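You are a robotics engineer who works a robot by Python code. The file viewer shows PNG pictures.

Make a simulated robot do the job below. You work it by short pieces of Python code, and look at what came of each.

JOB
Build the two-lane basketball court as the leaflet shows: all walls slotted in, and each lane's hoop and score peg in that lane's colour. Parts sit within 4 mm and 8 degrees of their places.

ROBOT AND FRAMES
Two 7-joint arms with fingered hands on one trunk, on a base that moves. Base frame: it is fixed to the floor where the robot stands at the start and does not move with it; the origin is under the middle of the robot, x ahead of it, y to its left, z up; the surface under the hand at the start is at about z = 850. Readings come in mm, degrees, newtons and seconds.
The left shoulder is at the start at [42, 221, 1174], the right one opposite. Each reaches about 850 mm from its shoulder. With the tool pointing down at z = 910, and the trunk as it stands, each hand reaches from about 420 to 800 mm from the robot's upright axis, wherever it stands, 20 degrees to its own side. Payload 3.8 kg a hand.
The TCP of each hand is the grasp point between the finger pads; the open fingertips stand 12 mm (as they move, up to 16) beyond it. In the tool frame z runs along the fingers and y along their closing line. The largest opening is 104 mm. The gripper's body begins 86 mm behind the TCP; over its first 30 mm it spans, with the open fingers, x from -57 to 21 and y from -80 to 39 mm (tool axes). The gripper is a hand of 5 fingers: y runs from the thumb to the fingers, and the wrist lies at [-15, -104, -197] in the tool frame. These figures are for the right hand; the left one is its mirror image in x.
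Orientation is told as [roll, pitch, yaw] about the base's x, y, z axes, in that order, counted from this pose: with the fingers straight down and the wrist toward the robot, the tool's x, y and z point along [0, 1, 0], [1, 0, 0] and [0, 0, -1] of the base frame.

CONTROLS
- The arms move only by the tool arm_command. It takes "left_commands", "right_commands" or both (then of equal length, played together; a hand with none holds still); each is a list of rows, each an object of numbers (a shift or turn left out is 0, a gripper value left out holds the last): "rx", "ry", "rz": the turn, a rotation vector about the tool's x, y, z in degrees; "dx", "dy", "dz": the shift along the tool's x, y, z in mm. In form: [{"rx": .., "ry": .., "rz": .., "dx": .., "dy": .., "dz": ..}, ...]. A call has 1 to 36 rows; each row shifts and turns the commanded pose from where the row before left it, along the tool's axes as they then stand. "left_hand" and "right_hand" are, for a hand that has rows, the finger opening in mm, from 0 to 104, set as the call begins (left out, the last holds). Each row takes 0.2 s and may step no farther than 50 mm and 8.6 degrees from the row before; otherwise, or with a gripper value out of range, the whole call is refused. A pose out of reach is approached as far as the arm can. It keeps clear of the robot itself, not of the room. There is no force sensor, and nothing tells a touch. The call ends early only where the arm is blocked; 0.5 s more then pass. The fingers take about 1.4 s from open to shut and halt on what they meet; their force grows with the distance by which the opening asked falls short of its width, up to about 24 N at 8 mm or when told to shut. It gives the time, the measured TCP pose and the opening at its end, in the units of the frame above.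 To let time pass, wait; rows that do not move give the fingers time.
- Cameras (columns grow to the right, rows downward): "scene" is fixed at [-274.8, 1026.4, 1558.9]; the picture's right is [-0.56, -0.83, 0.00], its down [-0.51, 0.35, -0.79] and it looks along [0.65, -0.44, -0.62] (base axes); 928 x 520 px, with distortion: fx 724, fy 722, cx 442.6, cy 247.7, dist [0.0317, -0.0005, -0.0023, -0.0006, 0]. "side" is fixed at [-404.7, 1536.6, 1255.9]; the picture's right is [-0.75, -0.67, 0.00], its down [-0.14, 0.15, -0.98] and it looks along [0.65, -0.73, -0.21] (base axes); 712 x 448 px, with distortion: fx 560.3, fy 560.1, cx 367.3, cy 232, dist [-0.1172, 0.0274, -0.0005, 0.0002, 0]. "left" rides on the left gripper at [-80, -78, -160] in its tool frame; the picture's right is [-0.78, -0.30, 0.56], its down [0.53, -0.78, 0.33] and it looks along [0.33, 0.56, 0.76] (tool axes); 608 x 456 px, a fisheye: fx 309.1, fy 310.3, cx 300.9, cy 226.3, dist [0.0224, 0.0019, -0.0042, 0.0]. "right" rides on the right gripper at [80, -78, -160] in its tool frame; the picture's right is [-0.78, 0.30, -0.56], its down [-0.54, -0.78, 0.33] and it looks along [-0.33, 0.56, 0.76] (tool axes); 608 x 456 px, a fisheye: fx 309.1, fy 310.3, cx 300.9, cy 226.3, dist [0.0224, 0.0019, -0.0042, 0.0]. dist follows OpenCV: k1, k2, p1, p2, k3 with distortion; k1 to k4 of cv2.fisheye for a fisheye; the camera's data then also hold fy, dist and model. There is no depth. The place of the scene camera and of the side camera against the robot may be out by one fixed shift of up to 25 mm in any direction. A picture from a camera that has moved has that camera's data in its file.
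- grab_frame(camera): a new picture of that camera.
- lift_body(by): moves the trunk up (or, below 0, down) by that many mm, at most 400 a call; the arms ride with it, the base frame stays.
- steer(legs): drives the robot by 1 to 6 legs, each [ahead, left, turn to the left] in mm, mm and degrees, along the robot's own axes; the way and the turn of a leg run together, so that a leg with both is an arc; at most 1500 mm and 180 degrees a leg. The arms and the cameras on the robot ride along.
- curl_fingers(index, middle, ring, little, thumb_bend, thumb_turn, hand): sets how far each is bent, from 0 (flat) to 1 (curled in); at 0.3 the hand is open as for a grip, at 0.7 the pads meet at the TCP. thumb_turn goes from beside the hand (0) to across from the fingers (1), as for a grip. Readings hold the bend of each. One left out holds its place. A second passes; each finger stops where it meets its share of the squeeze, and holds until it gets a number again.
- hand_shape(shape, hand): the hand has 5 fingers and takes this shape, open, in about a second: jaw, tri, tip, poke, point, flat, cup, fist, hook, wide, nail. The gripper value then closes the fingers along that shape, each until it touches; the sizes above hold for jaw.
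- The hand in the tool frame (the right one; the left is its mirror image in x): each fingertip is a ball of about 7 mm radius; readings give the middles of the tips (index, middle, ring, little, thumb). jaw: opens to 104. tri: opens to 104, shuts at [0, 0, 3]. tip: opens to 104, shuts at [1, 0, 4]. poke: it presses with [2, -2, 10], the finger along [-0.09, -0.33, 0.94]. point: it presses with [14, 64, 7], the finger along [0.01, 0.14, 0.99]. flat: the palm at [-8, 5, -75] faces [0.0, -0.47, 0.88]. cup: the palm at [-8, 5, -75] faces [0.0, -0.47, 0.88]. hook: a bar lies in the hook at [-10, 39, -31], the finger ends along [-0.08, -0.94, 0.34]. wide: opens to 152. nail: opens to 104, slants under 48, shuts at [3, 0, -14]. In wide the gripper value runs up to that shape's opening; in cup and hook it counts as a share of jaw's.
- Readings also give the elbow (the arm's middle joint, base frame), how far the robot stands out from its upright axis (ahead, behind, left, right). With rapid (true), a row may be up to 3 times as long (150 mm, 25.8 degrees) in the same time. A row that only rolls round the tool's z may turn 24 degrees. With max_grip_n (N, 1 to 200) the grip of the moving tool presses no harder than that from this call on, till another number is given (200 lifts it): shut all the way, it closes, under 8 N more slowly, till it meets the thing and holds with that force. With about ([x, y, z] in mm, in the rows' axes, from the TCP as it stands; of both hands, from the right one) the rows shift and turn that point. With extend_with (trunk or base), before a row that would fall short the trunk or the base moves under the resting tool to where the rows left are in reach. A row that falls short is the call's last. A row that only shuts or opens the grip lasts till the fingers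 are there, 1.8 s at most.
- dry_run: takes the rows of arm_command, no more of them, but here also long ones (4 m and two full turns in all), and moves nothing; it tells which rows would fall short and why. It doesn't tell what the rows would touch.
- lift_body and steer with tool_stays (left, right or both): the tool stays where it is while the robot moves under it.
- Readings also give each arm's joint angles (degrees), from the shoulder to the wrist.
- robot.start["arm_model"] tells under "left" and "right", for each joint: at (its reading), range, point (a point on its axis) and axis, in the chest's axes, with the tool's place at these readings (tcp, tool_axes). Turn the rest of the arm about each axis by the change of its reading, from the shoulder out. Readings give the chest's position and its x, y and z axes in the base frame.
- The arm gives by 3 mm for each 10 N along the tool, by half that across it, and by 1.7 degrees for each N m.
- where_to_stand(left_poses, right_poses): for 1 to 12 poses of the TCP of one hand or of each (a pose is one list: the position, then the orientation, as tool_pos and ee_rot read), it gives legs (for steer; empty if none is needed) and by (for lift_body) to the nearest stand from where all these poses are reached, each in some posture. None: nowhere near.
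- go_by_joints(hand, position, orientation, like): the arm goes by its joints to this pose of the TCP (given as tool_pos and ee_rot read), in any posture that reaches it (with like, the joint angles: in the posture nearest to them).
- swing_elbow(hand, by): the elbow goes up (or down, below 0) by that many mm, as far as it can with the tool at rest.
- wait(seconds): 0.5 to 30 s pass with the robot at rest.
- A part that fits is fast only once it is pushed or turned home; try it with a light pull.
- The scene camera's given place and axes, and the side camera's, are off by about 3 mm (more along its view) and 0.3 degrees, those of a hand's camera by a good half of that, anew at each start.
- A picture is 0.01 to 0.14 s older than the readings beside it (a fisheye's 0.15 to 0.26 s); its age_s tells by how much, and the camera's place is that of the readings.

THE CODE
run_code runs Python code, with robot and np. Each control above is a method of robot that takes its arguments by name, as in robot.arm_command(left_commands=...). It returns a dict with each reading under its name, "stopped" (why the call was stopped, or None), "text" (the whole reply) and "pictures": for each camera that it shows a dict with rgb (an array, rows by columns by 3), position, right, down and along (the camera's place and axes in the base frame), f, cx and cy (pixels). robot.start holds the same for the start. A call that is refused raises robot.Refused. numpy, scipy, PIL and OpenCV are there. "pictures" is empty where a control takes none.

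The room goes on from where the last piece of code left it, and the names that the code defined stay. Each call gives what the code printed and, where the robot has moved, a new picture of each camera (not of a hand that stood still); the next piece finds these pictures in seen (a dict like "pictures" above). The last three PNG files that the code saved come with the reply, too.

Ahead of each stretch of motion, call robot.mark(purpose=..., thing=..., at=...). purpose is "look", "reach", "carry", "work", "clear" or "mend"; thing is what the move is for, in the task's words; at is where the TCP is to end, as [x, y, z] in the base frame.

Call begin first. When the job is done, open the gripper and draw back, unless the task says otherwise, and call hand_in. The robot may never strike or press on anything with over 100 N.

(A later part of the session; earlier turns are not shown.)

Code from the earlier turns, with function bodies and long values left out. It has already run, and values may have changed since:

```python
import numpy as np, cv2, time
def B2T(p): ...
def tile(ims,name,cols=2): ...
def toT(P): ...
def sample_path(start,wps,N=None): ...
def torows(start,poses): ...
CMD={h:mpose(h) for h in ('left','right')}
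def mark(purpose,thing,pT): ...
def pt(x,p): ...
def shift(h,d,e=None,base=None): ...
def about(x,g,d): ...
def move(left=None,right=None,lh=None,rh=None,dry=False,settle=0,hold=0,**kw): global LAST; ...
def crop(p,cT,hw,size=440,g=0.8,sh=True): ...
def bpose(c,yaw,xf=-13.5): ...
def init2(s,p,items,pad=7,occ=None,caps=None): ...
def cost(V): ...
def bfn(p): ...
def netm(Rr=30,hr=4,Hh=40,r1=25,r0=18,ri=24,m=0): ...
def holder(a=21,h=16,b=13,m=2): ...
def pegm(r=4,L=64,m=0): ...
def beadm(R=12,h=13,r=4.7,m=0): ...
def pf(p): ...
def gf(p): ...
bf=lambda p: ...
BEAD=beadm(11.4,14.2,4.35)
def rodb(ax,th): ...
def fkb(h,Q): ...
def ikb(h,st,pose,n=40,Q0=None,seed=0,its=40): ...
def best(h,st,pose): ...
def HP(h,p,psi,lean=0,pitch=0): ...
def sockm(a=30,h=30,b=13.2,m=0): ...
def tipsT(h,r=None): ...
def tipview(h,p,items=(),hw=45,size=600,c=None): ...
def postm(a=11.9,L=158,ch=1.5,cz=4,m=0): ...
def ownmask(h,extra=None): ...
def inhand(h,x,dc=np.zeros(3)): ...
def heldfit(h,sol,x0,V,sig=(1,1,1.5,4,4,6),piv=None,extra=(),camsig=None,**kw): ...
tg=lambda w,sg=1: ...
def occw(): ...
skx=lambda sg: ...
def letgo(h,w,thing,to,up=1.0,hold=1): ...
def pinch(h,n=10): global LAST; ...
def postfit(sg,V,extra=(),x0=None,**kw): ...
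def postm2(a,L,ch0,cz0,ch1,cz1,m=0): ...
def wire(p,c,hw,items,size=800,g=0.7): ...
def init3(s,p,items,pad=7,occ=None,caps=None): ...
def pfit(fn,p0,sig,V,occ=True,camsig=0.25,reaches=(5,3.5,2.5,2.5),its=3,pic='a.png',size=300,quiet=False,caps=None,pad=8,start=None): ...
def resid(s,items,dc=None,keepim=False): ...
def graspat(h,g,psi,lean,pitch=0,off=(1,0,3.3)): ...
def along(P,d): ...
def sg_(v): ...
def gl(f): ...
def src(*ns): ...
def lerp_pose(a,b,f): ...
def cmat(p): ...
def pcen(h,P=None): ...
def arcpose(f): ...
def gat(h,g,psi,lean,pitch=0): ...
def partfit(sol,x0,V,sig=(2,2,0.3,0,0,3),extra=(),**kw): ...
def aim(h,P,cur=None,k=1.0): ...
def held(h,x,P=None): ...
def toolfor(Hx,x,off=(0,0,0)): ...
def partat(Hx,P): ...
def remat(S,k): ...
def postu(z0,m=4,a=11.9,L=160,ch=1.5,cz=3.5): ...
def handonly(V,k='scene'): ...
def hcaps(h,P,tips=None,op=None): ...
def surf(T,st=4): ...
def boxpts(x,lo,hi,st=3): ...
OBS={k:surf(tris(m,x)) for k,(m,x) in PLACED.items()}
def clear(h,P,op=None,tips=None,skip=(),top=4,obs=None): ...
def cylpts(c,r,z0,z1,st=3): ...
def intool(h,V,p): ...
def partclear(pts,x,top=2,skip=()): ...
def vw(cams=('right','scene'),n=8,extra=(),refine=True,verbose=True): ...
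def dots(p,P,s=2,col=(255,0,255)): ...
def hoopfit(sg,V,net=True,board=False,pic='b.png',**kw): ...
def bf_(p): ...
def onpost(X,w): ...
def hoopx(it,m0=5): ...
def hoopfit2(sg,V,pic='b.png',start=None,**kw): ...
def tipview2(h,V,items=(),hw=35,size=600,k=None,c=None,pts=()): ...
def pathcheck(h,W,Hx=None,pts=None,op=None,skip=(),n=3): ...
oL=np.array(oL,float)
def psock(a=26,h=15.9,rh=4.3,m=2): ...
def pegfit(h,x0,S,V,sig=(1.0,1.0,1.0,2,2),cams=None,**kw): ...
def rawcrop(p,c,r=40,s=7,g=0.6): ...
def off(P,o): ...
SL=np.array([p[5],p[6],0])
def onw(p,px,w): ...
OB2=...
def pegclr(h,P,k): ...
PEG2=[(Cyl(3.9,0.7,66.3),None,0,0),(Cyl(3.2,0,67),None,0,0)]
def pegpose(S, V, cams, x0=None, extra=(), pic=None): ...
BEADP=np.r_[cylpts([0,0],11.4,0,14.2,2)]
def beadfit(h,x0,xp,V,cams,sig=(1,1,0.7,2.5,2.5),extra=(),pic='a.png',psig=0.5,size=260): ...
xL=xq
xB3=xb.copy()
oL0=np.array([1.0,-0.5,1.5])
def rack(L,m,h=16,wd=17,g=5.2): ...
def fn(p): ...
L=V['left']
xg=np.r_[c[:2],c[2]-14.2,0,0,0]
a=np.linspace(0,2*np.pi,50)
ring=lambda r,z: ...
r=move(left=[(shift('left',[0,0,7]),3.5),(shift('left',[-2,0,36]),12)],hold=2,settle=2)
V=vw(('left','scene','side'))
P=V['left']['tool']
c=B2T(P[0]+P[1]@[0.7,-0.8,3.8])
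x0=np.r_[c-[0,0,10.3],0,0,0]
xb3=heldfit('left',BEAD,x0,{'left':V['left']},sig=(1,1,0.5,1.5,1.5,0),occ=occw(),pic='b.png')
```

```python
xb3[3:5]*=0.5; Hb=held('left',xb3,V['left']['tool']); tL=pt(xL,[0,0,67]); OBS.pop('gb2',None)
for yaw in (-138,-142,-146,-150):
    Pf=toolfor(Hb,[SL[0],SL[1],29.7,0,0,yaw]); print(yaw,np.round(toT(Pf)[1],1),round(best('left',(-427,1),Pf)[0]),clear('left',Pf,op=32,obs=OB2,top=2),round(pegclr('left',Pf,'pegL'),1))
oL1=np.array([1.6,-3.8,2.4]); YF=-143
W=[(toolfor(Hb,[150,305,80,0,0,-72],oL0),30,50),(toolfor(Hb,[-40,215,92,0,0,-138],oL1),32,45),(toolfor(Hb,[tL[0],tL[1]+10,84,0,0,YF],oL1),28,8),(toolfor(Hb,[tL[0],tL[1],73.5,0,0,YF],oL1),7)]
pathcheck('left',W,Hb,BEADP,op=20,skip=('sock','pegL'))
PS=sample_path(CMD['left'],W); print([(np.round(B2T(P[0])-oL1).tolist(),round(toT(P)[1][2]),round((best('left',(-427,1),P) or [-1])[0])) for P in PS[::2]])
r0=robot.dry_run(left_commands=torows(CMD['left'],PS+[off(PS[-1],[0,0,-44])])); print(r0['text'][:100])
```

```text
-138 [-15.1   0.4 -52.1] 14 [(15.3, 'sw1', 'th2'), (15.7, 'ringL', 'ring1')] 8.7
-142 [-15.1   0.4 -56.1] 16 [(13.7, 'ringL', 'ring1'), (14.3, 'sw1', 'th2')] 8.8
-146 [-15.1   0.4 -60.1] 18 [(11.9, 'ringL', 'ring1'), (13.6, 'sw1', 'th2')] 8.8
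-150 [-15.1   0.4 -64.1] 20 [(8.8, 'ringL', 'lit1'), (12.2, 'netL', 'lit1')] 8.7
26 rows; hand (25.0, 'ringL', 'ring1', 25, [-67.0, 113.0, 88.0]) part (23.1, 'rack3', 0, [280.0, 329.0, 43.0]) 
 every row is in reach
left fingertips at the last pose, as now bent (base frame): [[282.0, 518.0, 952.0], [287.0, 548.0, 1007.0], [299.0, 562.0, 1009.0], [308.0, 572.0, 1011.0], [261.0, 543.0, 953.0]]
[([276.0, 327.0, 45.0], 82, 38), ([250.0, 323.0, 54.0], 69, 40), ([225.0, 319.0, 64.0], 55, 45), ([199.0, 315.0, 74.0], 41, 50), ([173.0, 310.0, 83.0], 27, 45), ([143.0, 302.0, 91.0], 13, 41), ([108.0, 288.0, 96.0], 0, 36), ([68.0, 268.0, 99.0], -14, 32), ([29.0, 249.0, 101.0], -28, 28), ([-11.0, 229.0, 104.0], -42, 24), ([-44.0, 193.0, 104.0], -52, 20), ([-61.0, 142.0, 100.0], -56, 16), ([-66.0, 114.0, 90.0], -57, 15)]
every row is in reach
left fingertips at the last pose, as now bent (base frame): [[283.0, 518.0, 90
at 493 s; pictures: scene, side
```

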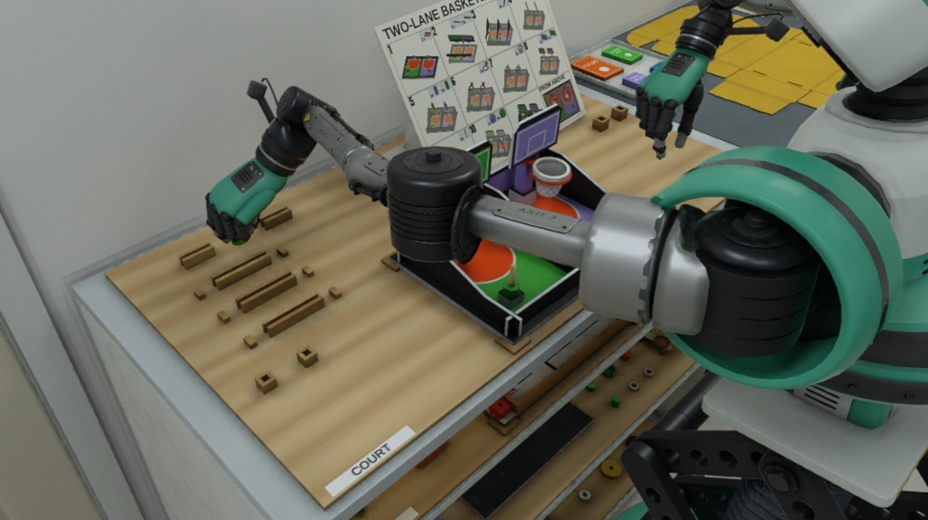

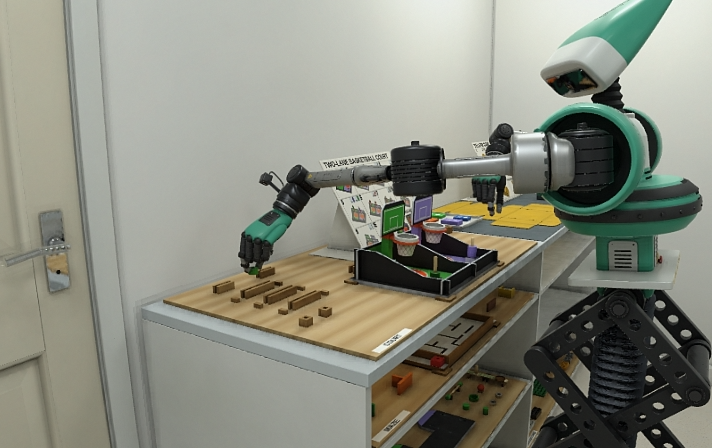

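```python
mark('carry','second green bead',B2T(W[-1][0][0]))
r=move(left=W,settle=3); print(r['left_fingertips'],r['left_gripper_width'])
V=vw(('left','right','scene','side')); handonly(V)
x0=partat(Hb,V['left']['tool']); print(np.round(x0,2),np.round(x0[:3]-tL,2))
B3=[(remat(BEAD,6),np.r_[xB3[:2],15.5,0,0,0])]
tile([crop(V[k],[-65,112,55],50,size=400,g=0.7) for k in ('left','right','scene','side')],'b.png',4)
```

```text
29 rows t 498.8 stopped None chest [-66.5, 359.4, 1177.8] base [-65.7, 360.7, 10.0]
  left T [-63.5 111.8  87.4] [-15.3   0.3 -57. ] off cmd [ 1.1  3.3 -2.5] [-0.2 -0.1  0.1] open 18.7 q [98, 72, -98, 128, 104, -49, -3]
  elbows [[-272.0, 489.0, 305.0]]
[[0.5, 17.0, 4.5], [8.5, -3.8, -48.3], [25.0, -7.3, -56.4], [36.0, -8.2, -63.6], [0.2, -16.8, 1.7]] 18.7
left cam refit [ 3.7   0.7  -3.95 -0.37 -0.03 -0.02  0.1 ] 156 of 249 med px 0.14
    left tool [-61.34 111.04  82.27] [-15.49  -0.03 -57.17] minus cmd [ 3.29  2.59 -7.63]
right cam refit [ 0.05  0.59  0.4  -0.02 -0.1   0.21  0.56] 90 of 135 med px 0.09
    right tool [ -86.84 -214.78  123.79] [ 6.03  0.04 86.22] minus cmd [-0.79  2.67  0.34]
scene cam refit [-1.19 -0.38 -0.32 -0.02  0.01 -0.01  0.22] 131 of 164 med px 0.06
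[ -60.92  110.83   68.27    0.42   -0.38 -143.09] [ 4.87 -1.35  1.96]
at 499 s; pictures: scene, left, side, b.png
```

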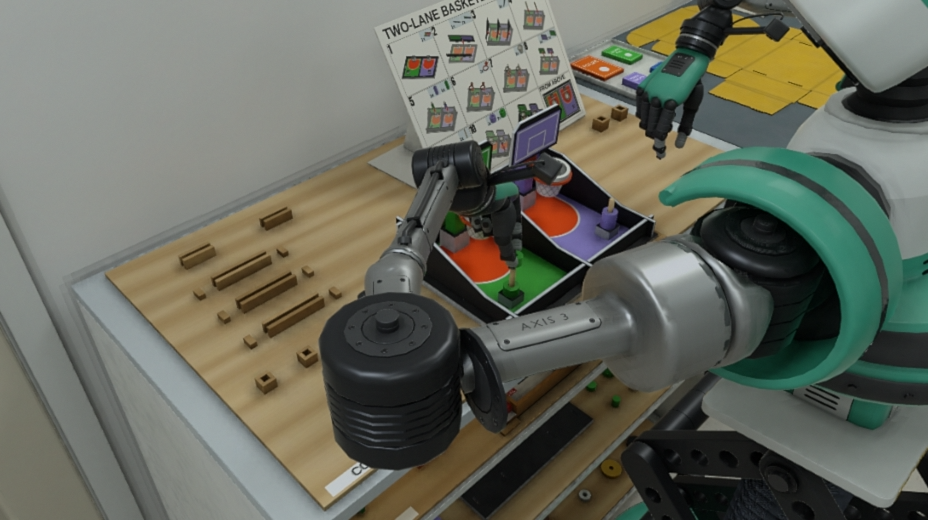

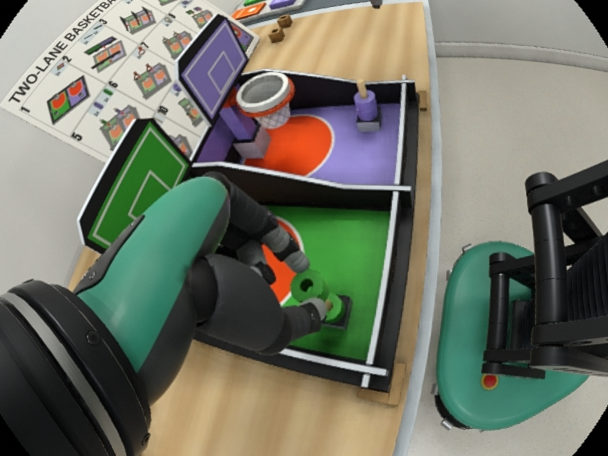

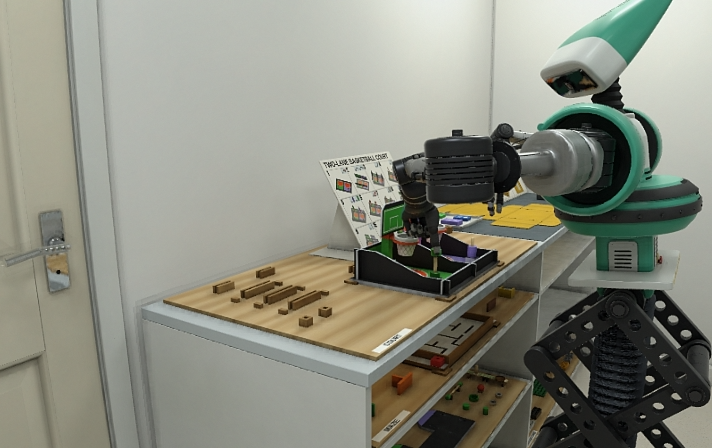

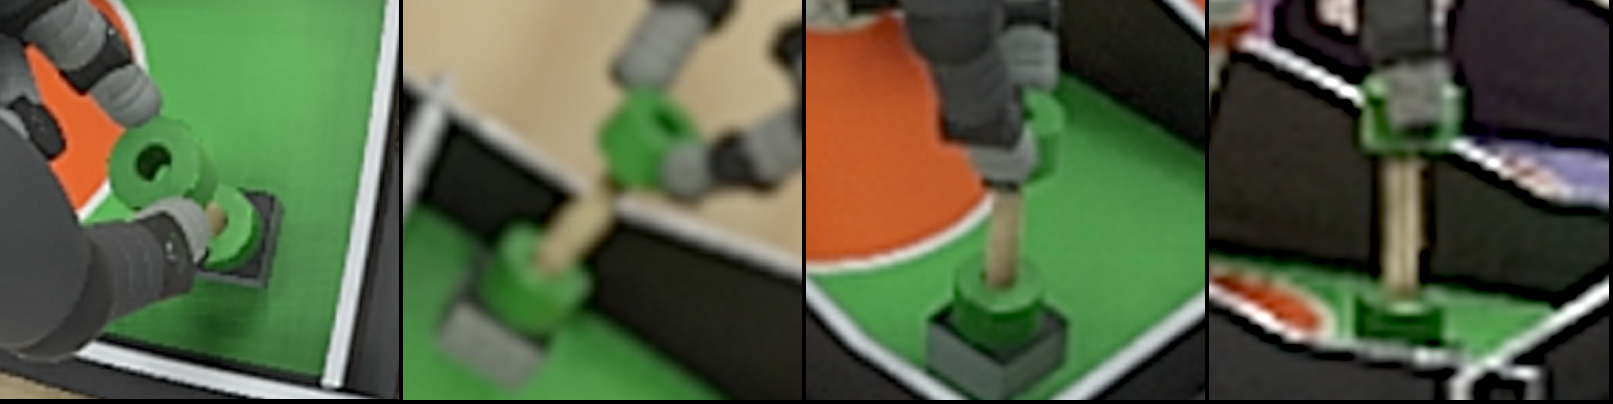

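```python
def beadfit(h,x0,xp,V,cams,sig=(1,1,0.7,2.5,2.5),extra=(),pic='a.png',psig=0.5,size=260,camsig=0.5):
    g=pt(x0,[0,0,10.3]); x0=np.array(x0,float); xp=np.array(xp,float); piv=pt(xp,[0,0,8])
    def fn(p):
        return [(BEAD,about(x0,g,np.r_[p[:5],0])),(remat(PEG2,4),about(xp,piv,[p[7],p[8],0,p[5],p[6],0])),(psock(26,15.9,4.33),np.array([piv[0]+p[7],piv[1]+p[8],-0.43,0,0,0.]))]+list(extra)
    p=pfit(fn,np.zeros(9),list(sig)+[psig,psig,0.3,0.3],{k:V[k] for k in cams},occ=occw(),camsig=camsig,quiet=True,pic=pic,size=size)
    xb,xq=fn(p)[0][1],fn(p)[1][1]; t=pt(xq,[0,0,67])
    print(' bead',np.round(xb,2).tolist(),'peg top',np.round(t,2).tolist(),'\n bead bottom - peg top',np.round(xb[:3]-t,2),'sd',np.round(pfit.sd,2).tolist(),{k:(int(v.use.sum()),round(float(np.median(np.linalg.norm((v.syn-v.im)[v.use],axis=1))),1)) for k,v in pfit.PVs.items()},{k:np.round(v,1).tolist() for k,v in pfit.DC.items()})
    return xb,xq
V['left']=vw(('left',),refine=False)['left']
x0=partat(Hb,V['left']['tool']); print(np.round(x0,2),np.round(x0[:3]-tL,2))
CS={'left':2.5,'right':0.5,'scene':0.5,'side':0.5}
xb,xq=beadfit('left',x0,xL,V,('right','left','scene','side'),sig=(2.5,2.5,2.5,1.2,1.2),psig=0.4,extra=B3,camsig=CS)
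print(intool('left',V,pt(xb,[0,0,10.3])-pfit.DC['left']))
```

```text
left tool [-64.99 112.14  85.98] [-15.26   0.26 -57.16] minus cmd [-0.36  3.69 -3.92]
[ -64.56  112.02   71.98    0.14   -0.13 -143.07] [ 1.23 -0.16  5.66]
   steps [2.15, 1.4, 0.87, 0.31, 0.11]
 bead [-65.27, 111.61, 69.09, -0.72, -0.23, -143.07] peg top [-65.53, 112.09, 66.31] 
 bead bottom - peg top [ 0.26 -0.48  2.77] sd [0.16, 0.16, 0.27, 0.78, 0.65, 0.31, 0.23, 0.14, 0.14] {'right': (987, 4.3), 'left': (1789, 4.6), 'scene': (991, 5.0), 'side': (301, 14.5)} {'right': [0.3, 0.0, 0.1], 'left': [-1.8, 0.4, 1.8], 'scene': [0.3, -0.1, 0.2], 'side': [-0.6, -0.2, -0.1]}
[3.03 1.74 7.83]
at 499 s; pictures: a.png
```

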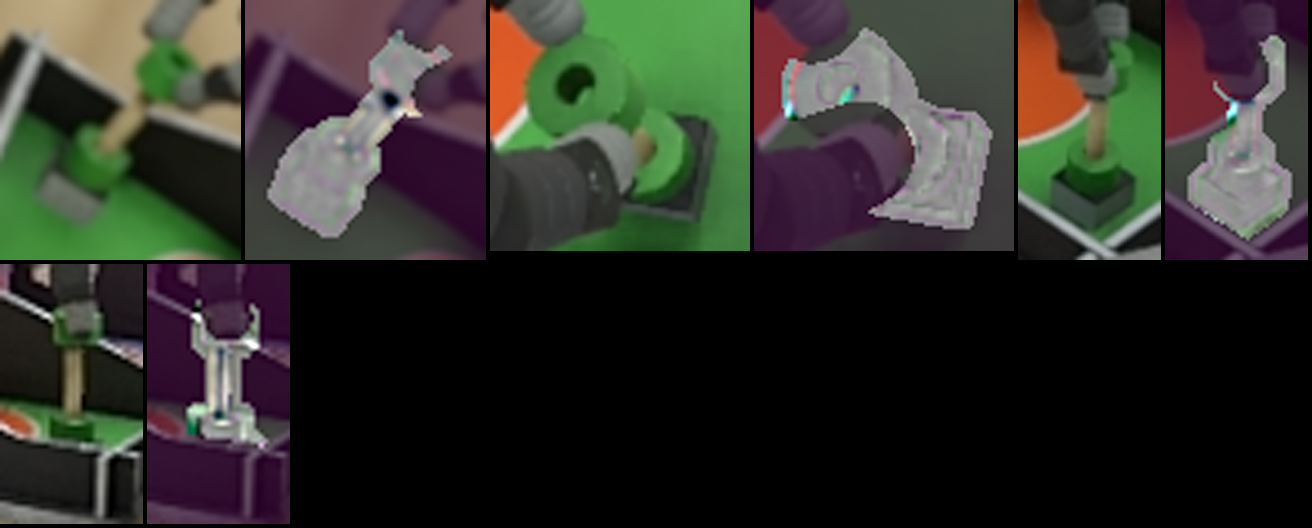

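```python
tile([rawcrop(V['left'],(308,285),r=45,s=5),crop(V['right'],[-65,112,72],24,size=450,g=0.8),crop(V['scene'],[-65,112,72],24,size=450,g=0.8),crop(V['side'],[-65,112,72],24,size=450,g=0.8),wire(V['side'],[-65,112,72],24,[(BEAD,xb),(PEG2,xq)],size=450),wire(V['right'],[-65,112,72],24,[(BEAD,xb),(PEG2,xq)],size=450)],'a.png',3)
xh=heldfit('left',BEAD,x0,{'left':V['left']},sig=(1,1,0.5,1.5,1.5,0),occ=occw(),pic=None); print(intool('left',V,pt(xh,[0,0,10.3])))
```

```text
steps [0.92, 0.15, 0.24, 0.13]
 held [-65.27, 112.54, 71.81, -0.62, 0.07, -143.07] d [-0.65, 0.38, -0.18, 0.73, 0.3, 0.0] sd [0.21, 0.15, 0.42, 0.92, 0.82, 0.0] {'left': (950, 3.8)} {}
[ 1.   -0.36  3.73]
at 499 s; pictures: a.png
```

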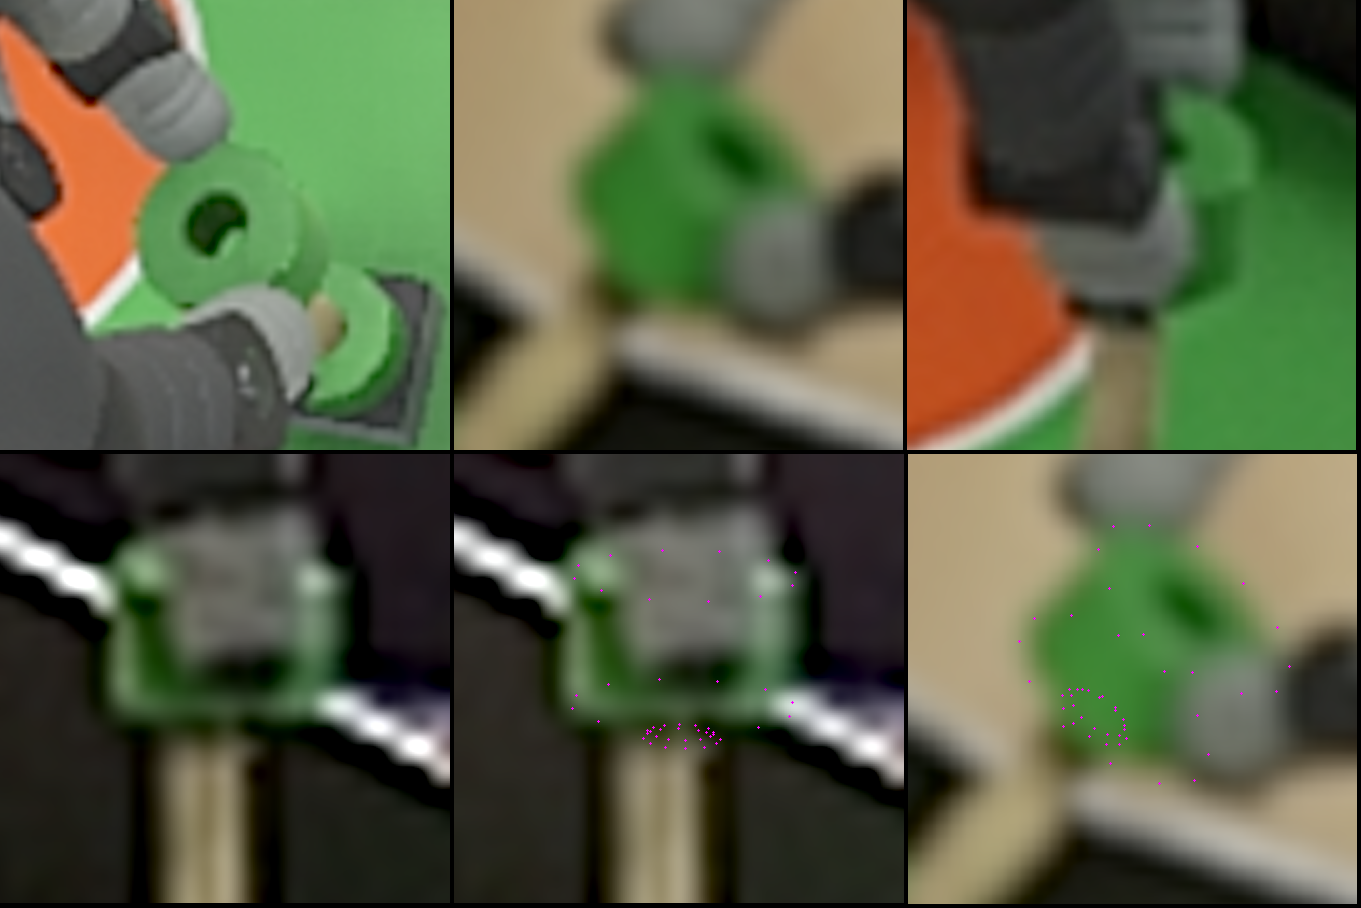

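```python
xprev=xb.copy(); Vp=V
r=move(left=[(shift('left',[-0.1,0.6,-1.2]),1.5)],settle=3); print(r['left_fingertips'],r['left_gripper_width'])
V=vw(('right','scene','side'),n=16); V['left']=vw(('left',),refine=False,n=16)['left']; handonly(V)
xb,xq=beadfit('left',xprev+[-0.1,0.6,-1.2,0,0,0],xL,V,('right','left','scene','side'),sig=(1.5,1.5,1.5,1.2,1.2),psig=0.4,extra=B3,camsig=CS)
xb_,xq_=beadfit('left',xb,xL,V,('right','scene'),sig=(1.5,1.5,1.5,0.5,0.5),psig=0.4,extra=B3,camsig=CS,pic=None)
tile([rawcrop(V['left'],(308,285),r=45,s=5),crop(V['right'],[-65,112,70],24,size=450,g=0.8),crop(V['scene'],[-65,112,70],24,size=450,g=0.8),crop(V['side'],[-65,112,70],24,size=450,g=0.8)],'b.png',2)
```

```text
4 rows t 499.8 stopped None chest [-66.5, 359.3, 1177.8] base [-65.7, 360.7, 10.0]
  left T [-63.9 112.4  86. ] [-14.8   0.4 -57.1] off cmd [ 0.8  3.3 -2.7] [ 0.3 -0.  -0. ] open 18.7 q [98, 72, -98, 128, 103, -49, -3]
  elbows [[-272.0, 489.0, 305.0]]
[[0.5, 17.0, 4.5], [8.5, -3.8, -48.3], [25.0, -7.3, -56.4], [36.0, -8.2, -63.6], [0.2, -16.8, 1.7]] 18.7
right cam refit [ 0.14  0.81  0.43 -0.03 -0.08  0.21  0.54] 90 of 135 med px 0.1
    right tool [ -86.78 -214.71  123.79] [ 6.05  0.05 86.21] minus cmd [-0.73  2.74  0.34]
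scene cam refit [-1.18 -0.39 -0.33 -0.01  0.01 -0.01  0.22] 132 of 164 med px 0.06
    left tool [-65.94 111.88  84.51] [-14.7    0.43 -56.99] minus cmd [-1.22  2.83 -4.19]
   steps [1.0, 0.44, 0.35, 0.18]
 bead [-64.76, 112.0, 68.05, -0.95, 0.15, -143.07] peg top [-65.47, 112.07, 66.31] 
 bead bottom - peg top [ 0.72 -0.07  1.74] sd [0.17, 0.15, 0.27, 0.78, 0.67, 0.31, 0.23, 0.13, 0.13] {'right': (972, 4.3), 'left': (1898, 4.3), 'scene': (976, 5.1), 'side': (301, 13.5)} {'right': [0.3, 0.0, 0.0], 'left': [-0.2, 0.7, 1.6], 'scene': [0.2, -0.1, 0.3], 'side': [-0.6, -0.2, -0.1]}
   steps [0.96, 0.54, 0.3, 0.15]
 bead [-64.72, 111.84, 68.27, -0.98, 0.16, -143.07] peg top [-65.55, 112.0, 66.31] 
 bead bottom - peg top [ 0.83 -0.16  1.96] sd [0.31, 0.45, 0.31, 0.49, 0.49, 0.33, 0.25, 0.18, 0.2] {'right': (968, 4.3), 'scene': (974, 5.0)} {'right': [0.3, 0.1, 0.1], 'scene': [0.2, -0.1, 0.3]}
at 500 s; pictures: scene, side, a.png, b.png
```

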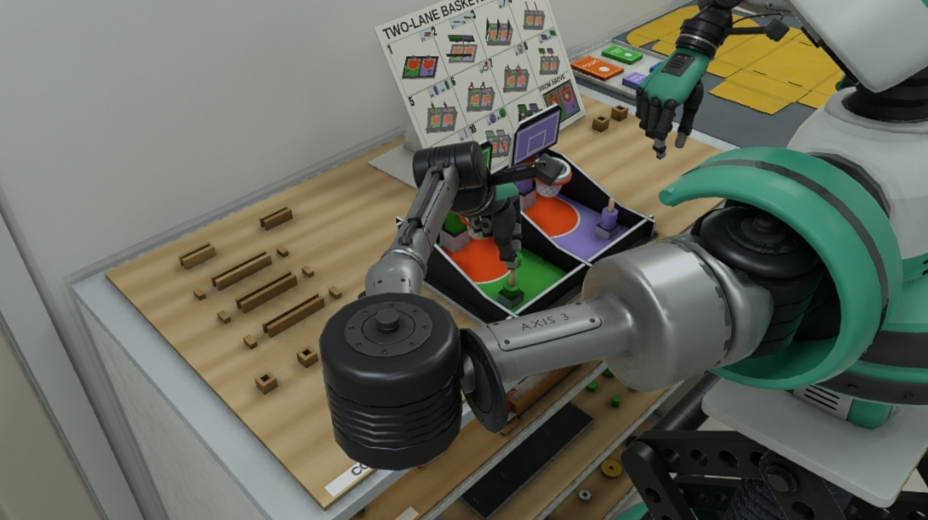

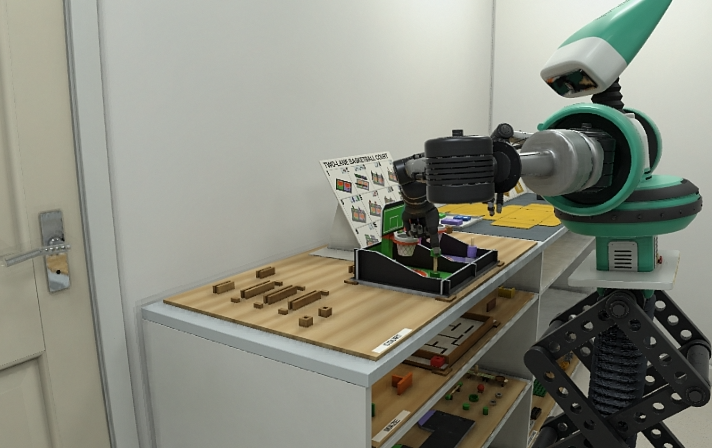

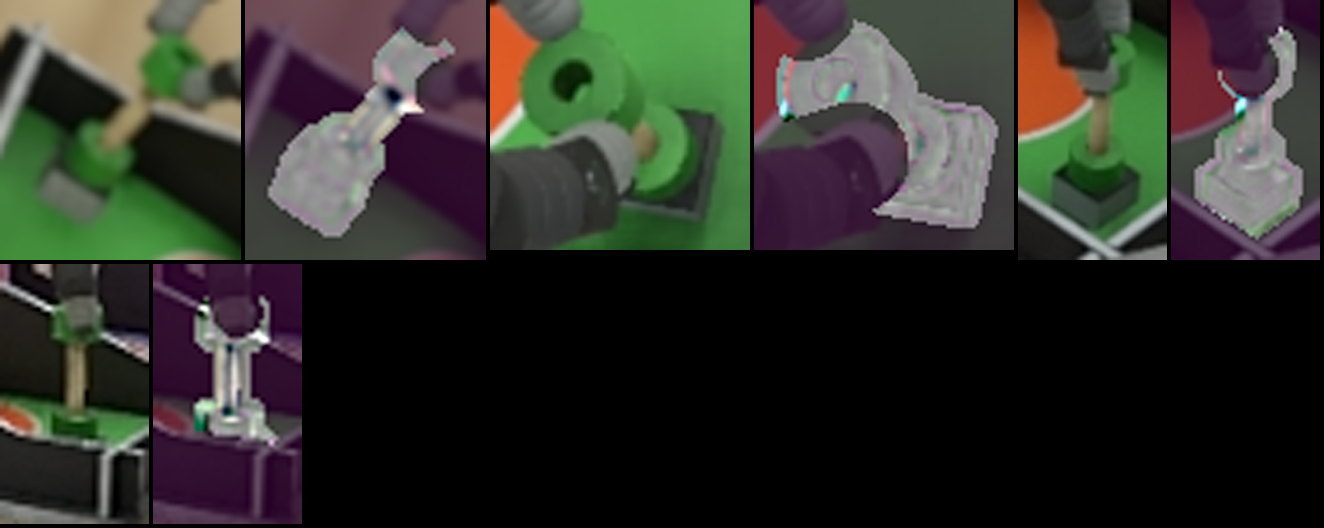

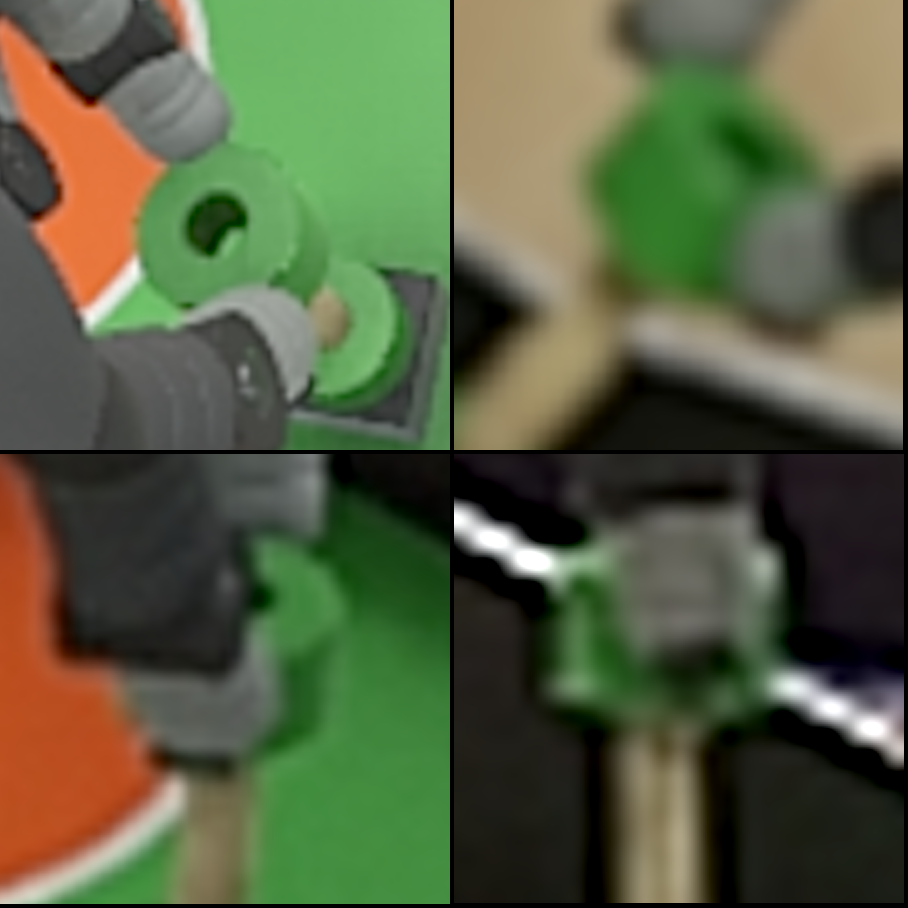

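```python
Vp=V; xprev=xb.copy()
mark('work','second green bead',B2T(shift('left',[0,0,-38.3])[0]))
r=move(left=[(shift('left',[-0.65,0.15,-0.6]),1.0),(shift('left',[-0.65,0.15,-7.0]),2.1)],settle=2); print(r['left_fingertips'],r['left_gripper_width'])
V=vw(('right','scene','side'),n=8); V['left']=vw(('left',),refine=False)['left']; handonly(V)
a=rawcrop(Vp['left'],(315,290),r=35,s=6); b=rawcrop(V['left'],(315,290),r=35,s=6)
tile([a,b,np.clip(128+3*(b.astype(float)-a),0,255)],'b.png',3)
xb,xq=beadfit('left',xprev+[-0.65,0.15,-7,0,0,0],xL,V,('right','left','scene','side'),sig=(1.5,1.5,2.5,2,2),psig=0.6,extra=B3,camsig=CS,pic=None)
```

```text
7 rows t 501.3 stopped None chest [-66.5, 359.3, 1177.8] base [-65.7, 360.7, 10.0]
  left T [-63.8 112.8  77.3] [-14.8   0.4 -57.1] off cmd [ 1.6  3.6 -4.4] [ 0.3 -0.  -0. ] open 18.7 q [97, 72, -98, 128, 102, -48, -3]
  elbows [[-272.0, 489.0, 303.0]]
[[0.5, 17.0, 4.5], [8.5, -3.8, -48.3], [25.0, -7.3, -56.4], [36.0, -8.2, -63.6], [0.2, -16.8, 1.7]] 18.7
right cam refit [ 0.09  0.69  0.39 -0.01 -0.09  0.2   0.54] 88 of 134 med px 0.09
    right tool [ -86.81 -214.79  123.78] [ 6.04  0.04 86.2 ] minus cmd [-0.77  2.65  0.33]
scene cam refit [-1.14 -0.31 -0.26 -0.01  0.01 -0.01  0.23] 130 of 155 med px 0.06
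    left tool [-65.21 111.75  77.87] [-14.75   0.43 -57.06] minus cmd [ 0.16  2.55 -3.83]
   steps [0.74, 0.79, 0.42, 0.08]
 bead [-65.81, 112.15, 60.59, 0.06, 0.5, -143.07] peg top [-65.9, 112.44, 66.31] 
 bead bottom - peg top [ 0.1  -0.29 -5.71] sd [0.18, 0.18, 0.31, 1.03, 0.81, 0.39, 0.28, 0.14, 0.14] {'right': (929, 4.2), 'left': (1786, 4.2), 'scene': (930, 4.8), 'side': (265, 14.5)} {'right': [0.4, 0.0, 0.0], 'left': [-1.9, 0.9, 0.1], 'scene': [0.3, -0.1, 0.2], 'side': [-0.4, -0.2, -0.0]}
at 501 s; pictures: scene, left, side, b.png
```

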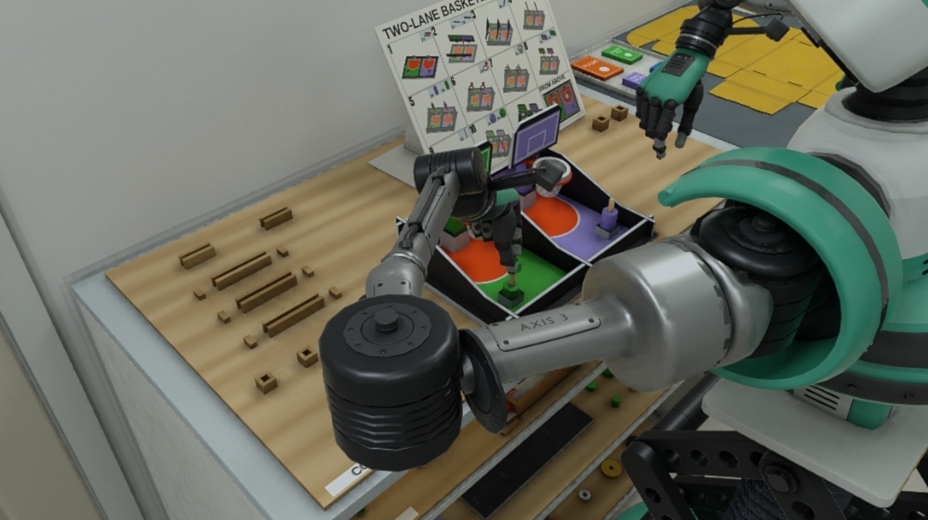

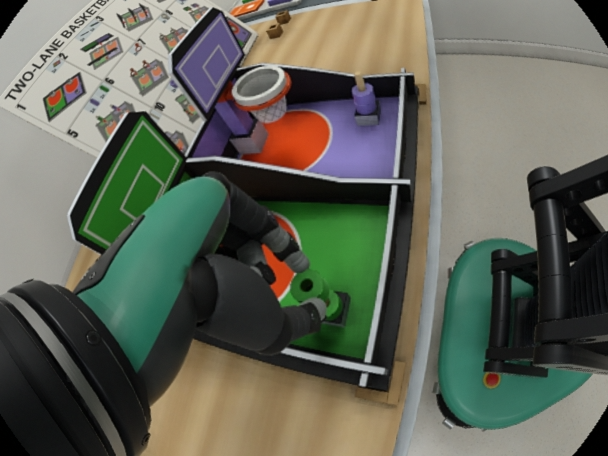

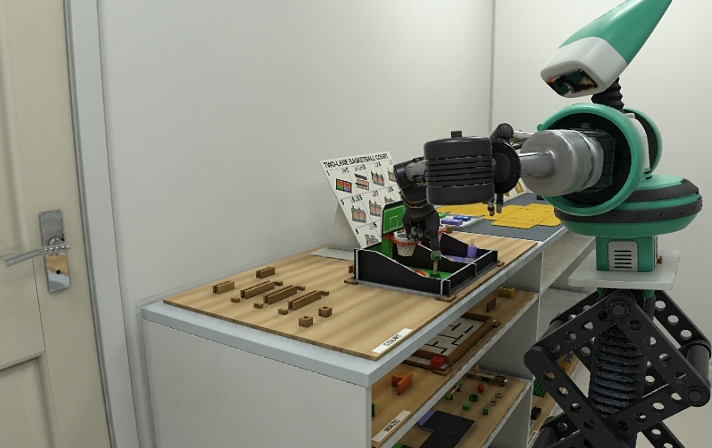

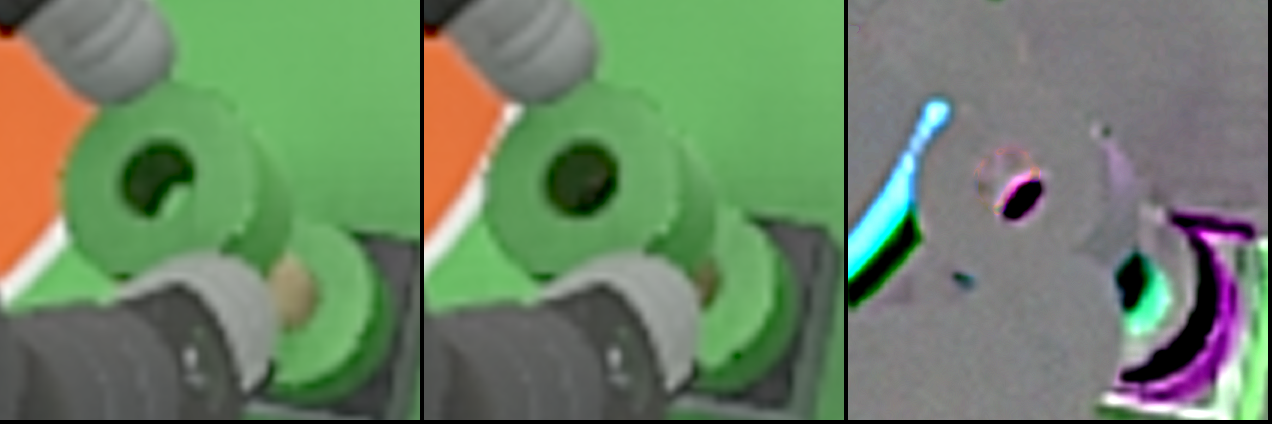

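```python
Vp=V; xprev=xb.copy()
r=move(left=[(shift('left',[0.3,0,-25]),7,2),(shift('left',[0.3,0,-30.6]),3)],settle=2); print(r['left_fingertips'],r['left_gripper_width'])
V=vw(('right','scene','side'),n=8); V['left']=vw(('left',),refine=False)['left']; handonly(V)
xb,xq=beadfit('left',np.r_[SL[:2],30.2,0,0,0],xL,V,('right','left','scene','side'),sig=(1,1,2.5,2,2),psig=0.6,extra=B3,camsig=CS,pic='a.png')
a=rawcrop(Vp['left'],(315,290),r=35,s=6); b=rawcrop(V['left'],(315,290),r=35,s=6)
tile([a,b,np.clip(128+3*(b.astype(float)-a),0,255)],'b.png',3)
```

```text
9 rows t 503.2 stopped None chest [-66.5, 359.3, 1177.8] base [-65.7, 360.7, 10.0]
  left T [-65.1 110.8  46.8] [-14.8   0.4 -57.2] off cmd [-0.   1.6 -4.3] [ 0.3 -0.  -0.1] open 18.7 q [94, 71, -100, 127, 99, -44, -4]
  elbows [[-268.0, 489.0, 296.0]]
[[0.5, 17.0, 4.5], [8.5, -3.8, -48.3], [25.0, -7.3, -56.4], [36.0, -8.2, -63.6], [0.2, -16.8, 1.7]] 18.7
right cam refit [ 0.14  0.75  0.4  -0.02 -0.09  0.21  0.56] 89 of 131 med px 0.09
    right tool [ -86.77 -214.74  123.77] [ 6.04  0.05 86.21] minus cmd [-0.72  2.7   0.32]
scene cam refit [-1.27 -0.14 -0.14 -0.01  0.01 -0.01  0.22] 115 of 149 med px 0.06
    left tool [-64.21 111.51  47.56] [-14.73   0.37 -57.12] minus cmd [ 0.86  2.31 -3.54]
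   steps [2.91, 1.65, 0.79, 0.36, 0.16]
 bead [-66.24, 113.0, 31.89, 0.91, -1.93, 0.0] peg top [-67.12, 113.2, 66.27] 
 bead bottom - peg top [  0.89  -0.2  -34.38] sd [0.3, 0.31, 0.55, 1.47, 1.28, 0.14, 0.18, 0.19, 0.21] {'right': (758, 4.0), 'left': (1464, 5.1), 'scene': (661, 3.8), 'side': (122, 10.1)} {'right': [0.4, 0.0, 0.1], 'left': [-3.3, 1.6, 0.9], 'scene': [0.2, -0.1, 0.2], 'side': [-0.4, -0.2, -0.0]}
at 503 s; pictures: scene, left, side, a.png, b.png
```

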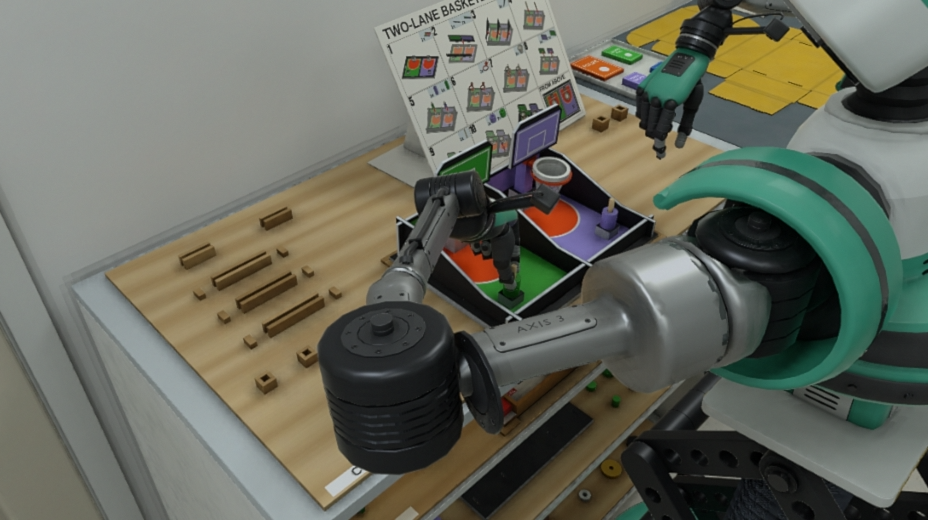

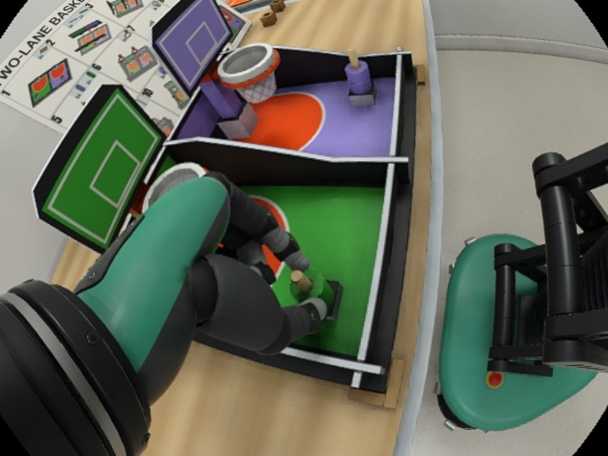

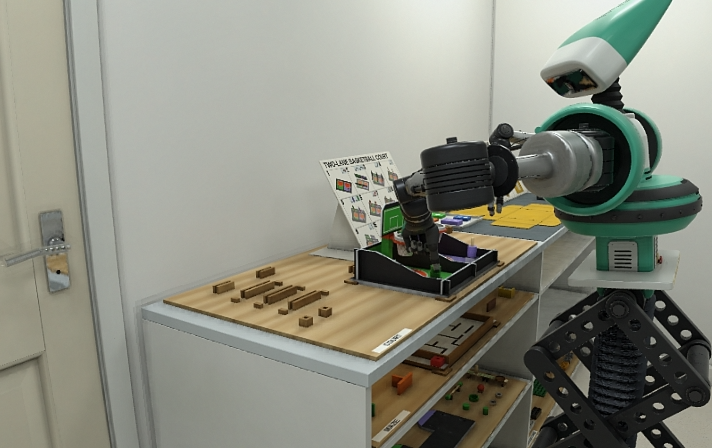

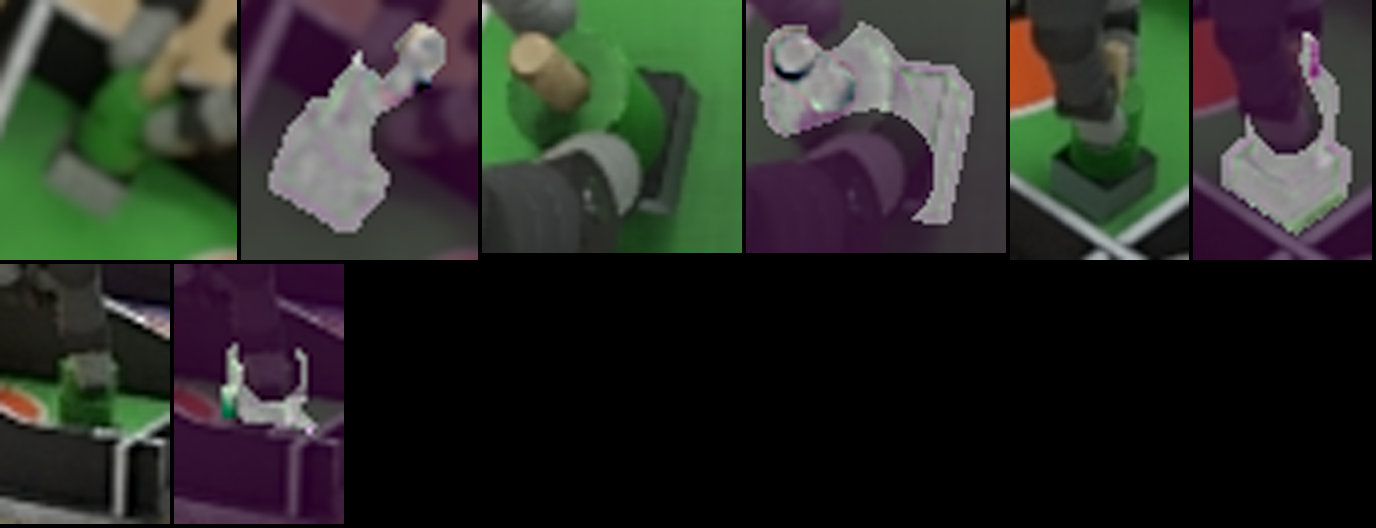

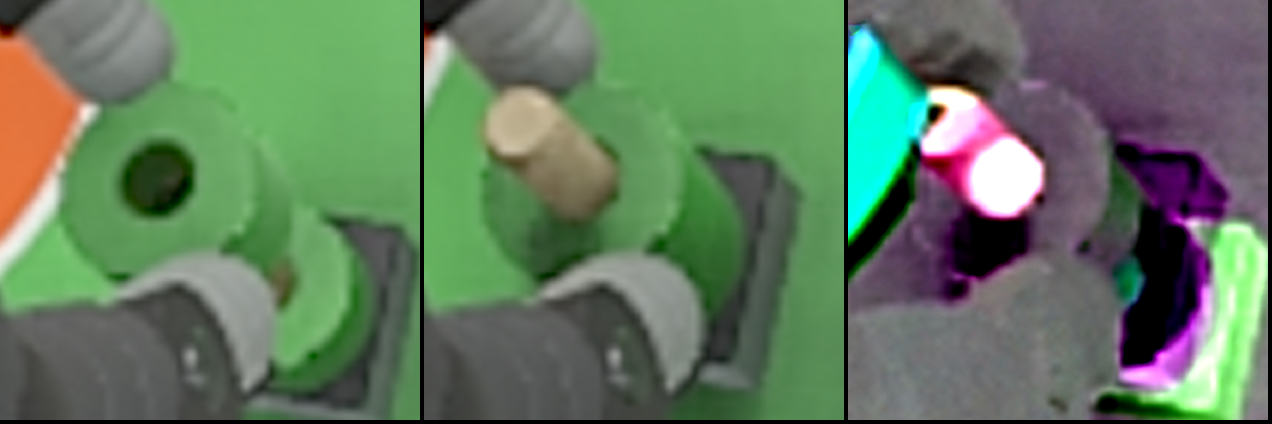

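```python
mark('clear','second green bead',B2T(shift('left',[0,0,60])[0]))
r=move(left=[(shift('left',[0.6,-0.5,-0.4]),3)],lh=34,hold=1,settle=2); print(r['left_fingertips'],r['left_gripper_width'])
V=vw(('right','scene','side'),n=8); V['left']=vw(('left',),refine=False)['left']; handonly(V)
xb,xq=beadfit('left',np.r_[SL[:2],29.8,0,0,0],xL,V,('right','left','scene','side'),sig=(1,1,2.5,2,2),psig=1.0,extra=B3,camsig=CS,pic='a.png')
OBS['b3']=cylpts(SL[:2],11.4,15.5,44,2)
WL=[(shift('left',[0,0,55]),16,10),(off(gat('left',[-75,250,125],-72,8),oL),32)]
pathcheck('left',WL,op=34,skip=('pegL','b3','sock'))
PS=sample_path(CMD['left'],WL); print([(np.round(B2T(P[0])-oL).tolist(),clear('left',off(P,-oL),op=34,top=1,obs={'pegL':OBS['pegL']})[0][0]) for P in PS[:8]])
```

```text
4 rows t 505.2 stopped None chest [-66.5, 359.3, 1177.8] base [-65.7, 360.7, 10.0]
  left T [-64.8 110.7  46.3] [-14.8   0.4 -57.1] off cmd [-0.3  2.  -4.4] [ 0.3 -0.  -0. ] open 35.2 q [94, 71, -100, 127, 99, -44, -4]
  elbows [[-268.0, 489.0, 296.0]]
[[-0.4, 23.9, 3.9], [8.5, -4.0, -47.3], [25.0, -7.3, -56.4], [35.7, -8.1, -62.2], [1.8, -25.3, 3.7]] 35.2
right cam refit [ 0.06  0.63  0.37 -0.01 -0.1   0.22  0.57] 87 of 130 med px 0.1
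    right tool [ -86.83 -214.82  123.78] [ 6.02  0.03 86.22] minus cmd [-0.78  2.63  0.33]
scene cam refit [-1.22 -0.16 -0.14 -0.01  0.01 -0.01  0.22] 115 of 147 med px 0.06
    left tool [-64.71 111.32  46.58] [-14.79   0.4  -57.06] minus cmd [-0.23  2.62 -4.12]
   steps [0.66, 1.34, 0.24, 0.2]
 bead [-66.01, 112.59, 29.93, -0.07, -1.4, -0.0] peg top [-66.43, 112.86, 66.29] 
 bead bottom - peg top [  0.43  -0.27 -36.36] sd [0.26, 0.24, 0.46, 0.9, 0.99, 0.14, 0.16, 0.18, 0.19] {'right': (831, 4.0), 'left': (2049, 5.8), 'scene': (617, 4.5), 'side': (98, 8.7)} {'right': [0.4, -0.0, 0.0], 'left': [-2.1, 1.4, 0.1], 'scene': [0.1, -0.2, 0.3], 'side': [-0.4, -0.2, 0.0]}
9 rows; hand (13.9, 'ringL', 'ring1', 0, [-67.0, 114.0, 57.0]) part (1000000000.0,) 
 every row is in reach
left fingertips at the last pose, as now bent (base frame): [[253.0, 643.0, 992.0], [253.0, 675.0, 1042.0], [267.0, 686.0, 1048.0], [277.0, 692.0, 1053.0], [231.0, 687.0, 993.0]]
[([-67.0, 114.0, 57.0], 8.5), ([-67.0, 114.0, 72.0], 8.5), ([-67.0, 114.0, 87.0], 14.6), ([-67.0, 119.0, 103.0], 25.6), ([-68.0, 148.0, 110.0], 30.8), ([-70.0, 177.0, 115.0], 49.3), ([-72.0, 207.0, 120.0], 74.6), ([-74.0, 237.0, 126.0], 102.1)]
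at 505 s; pictures: scene, left, side, a.png
```

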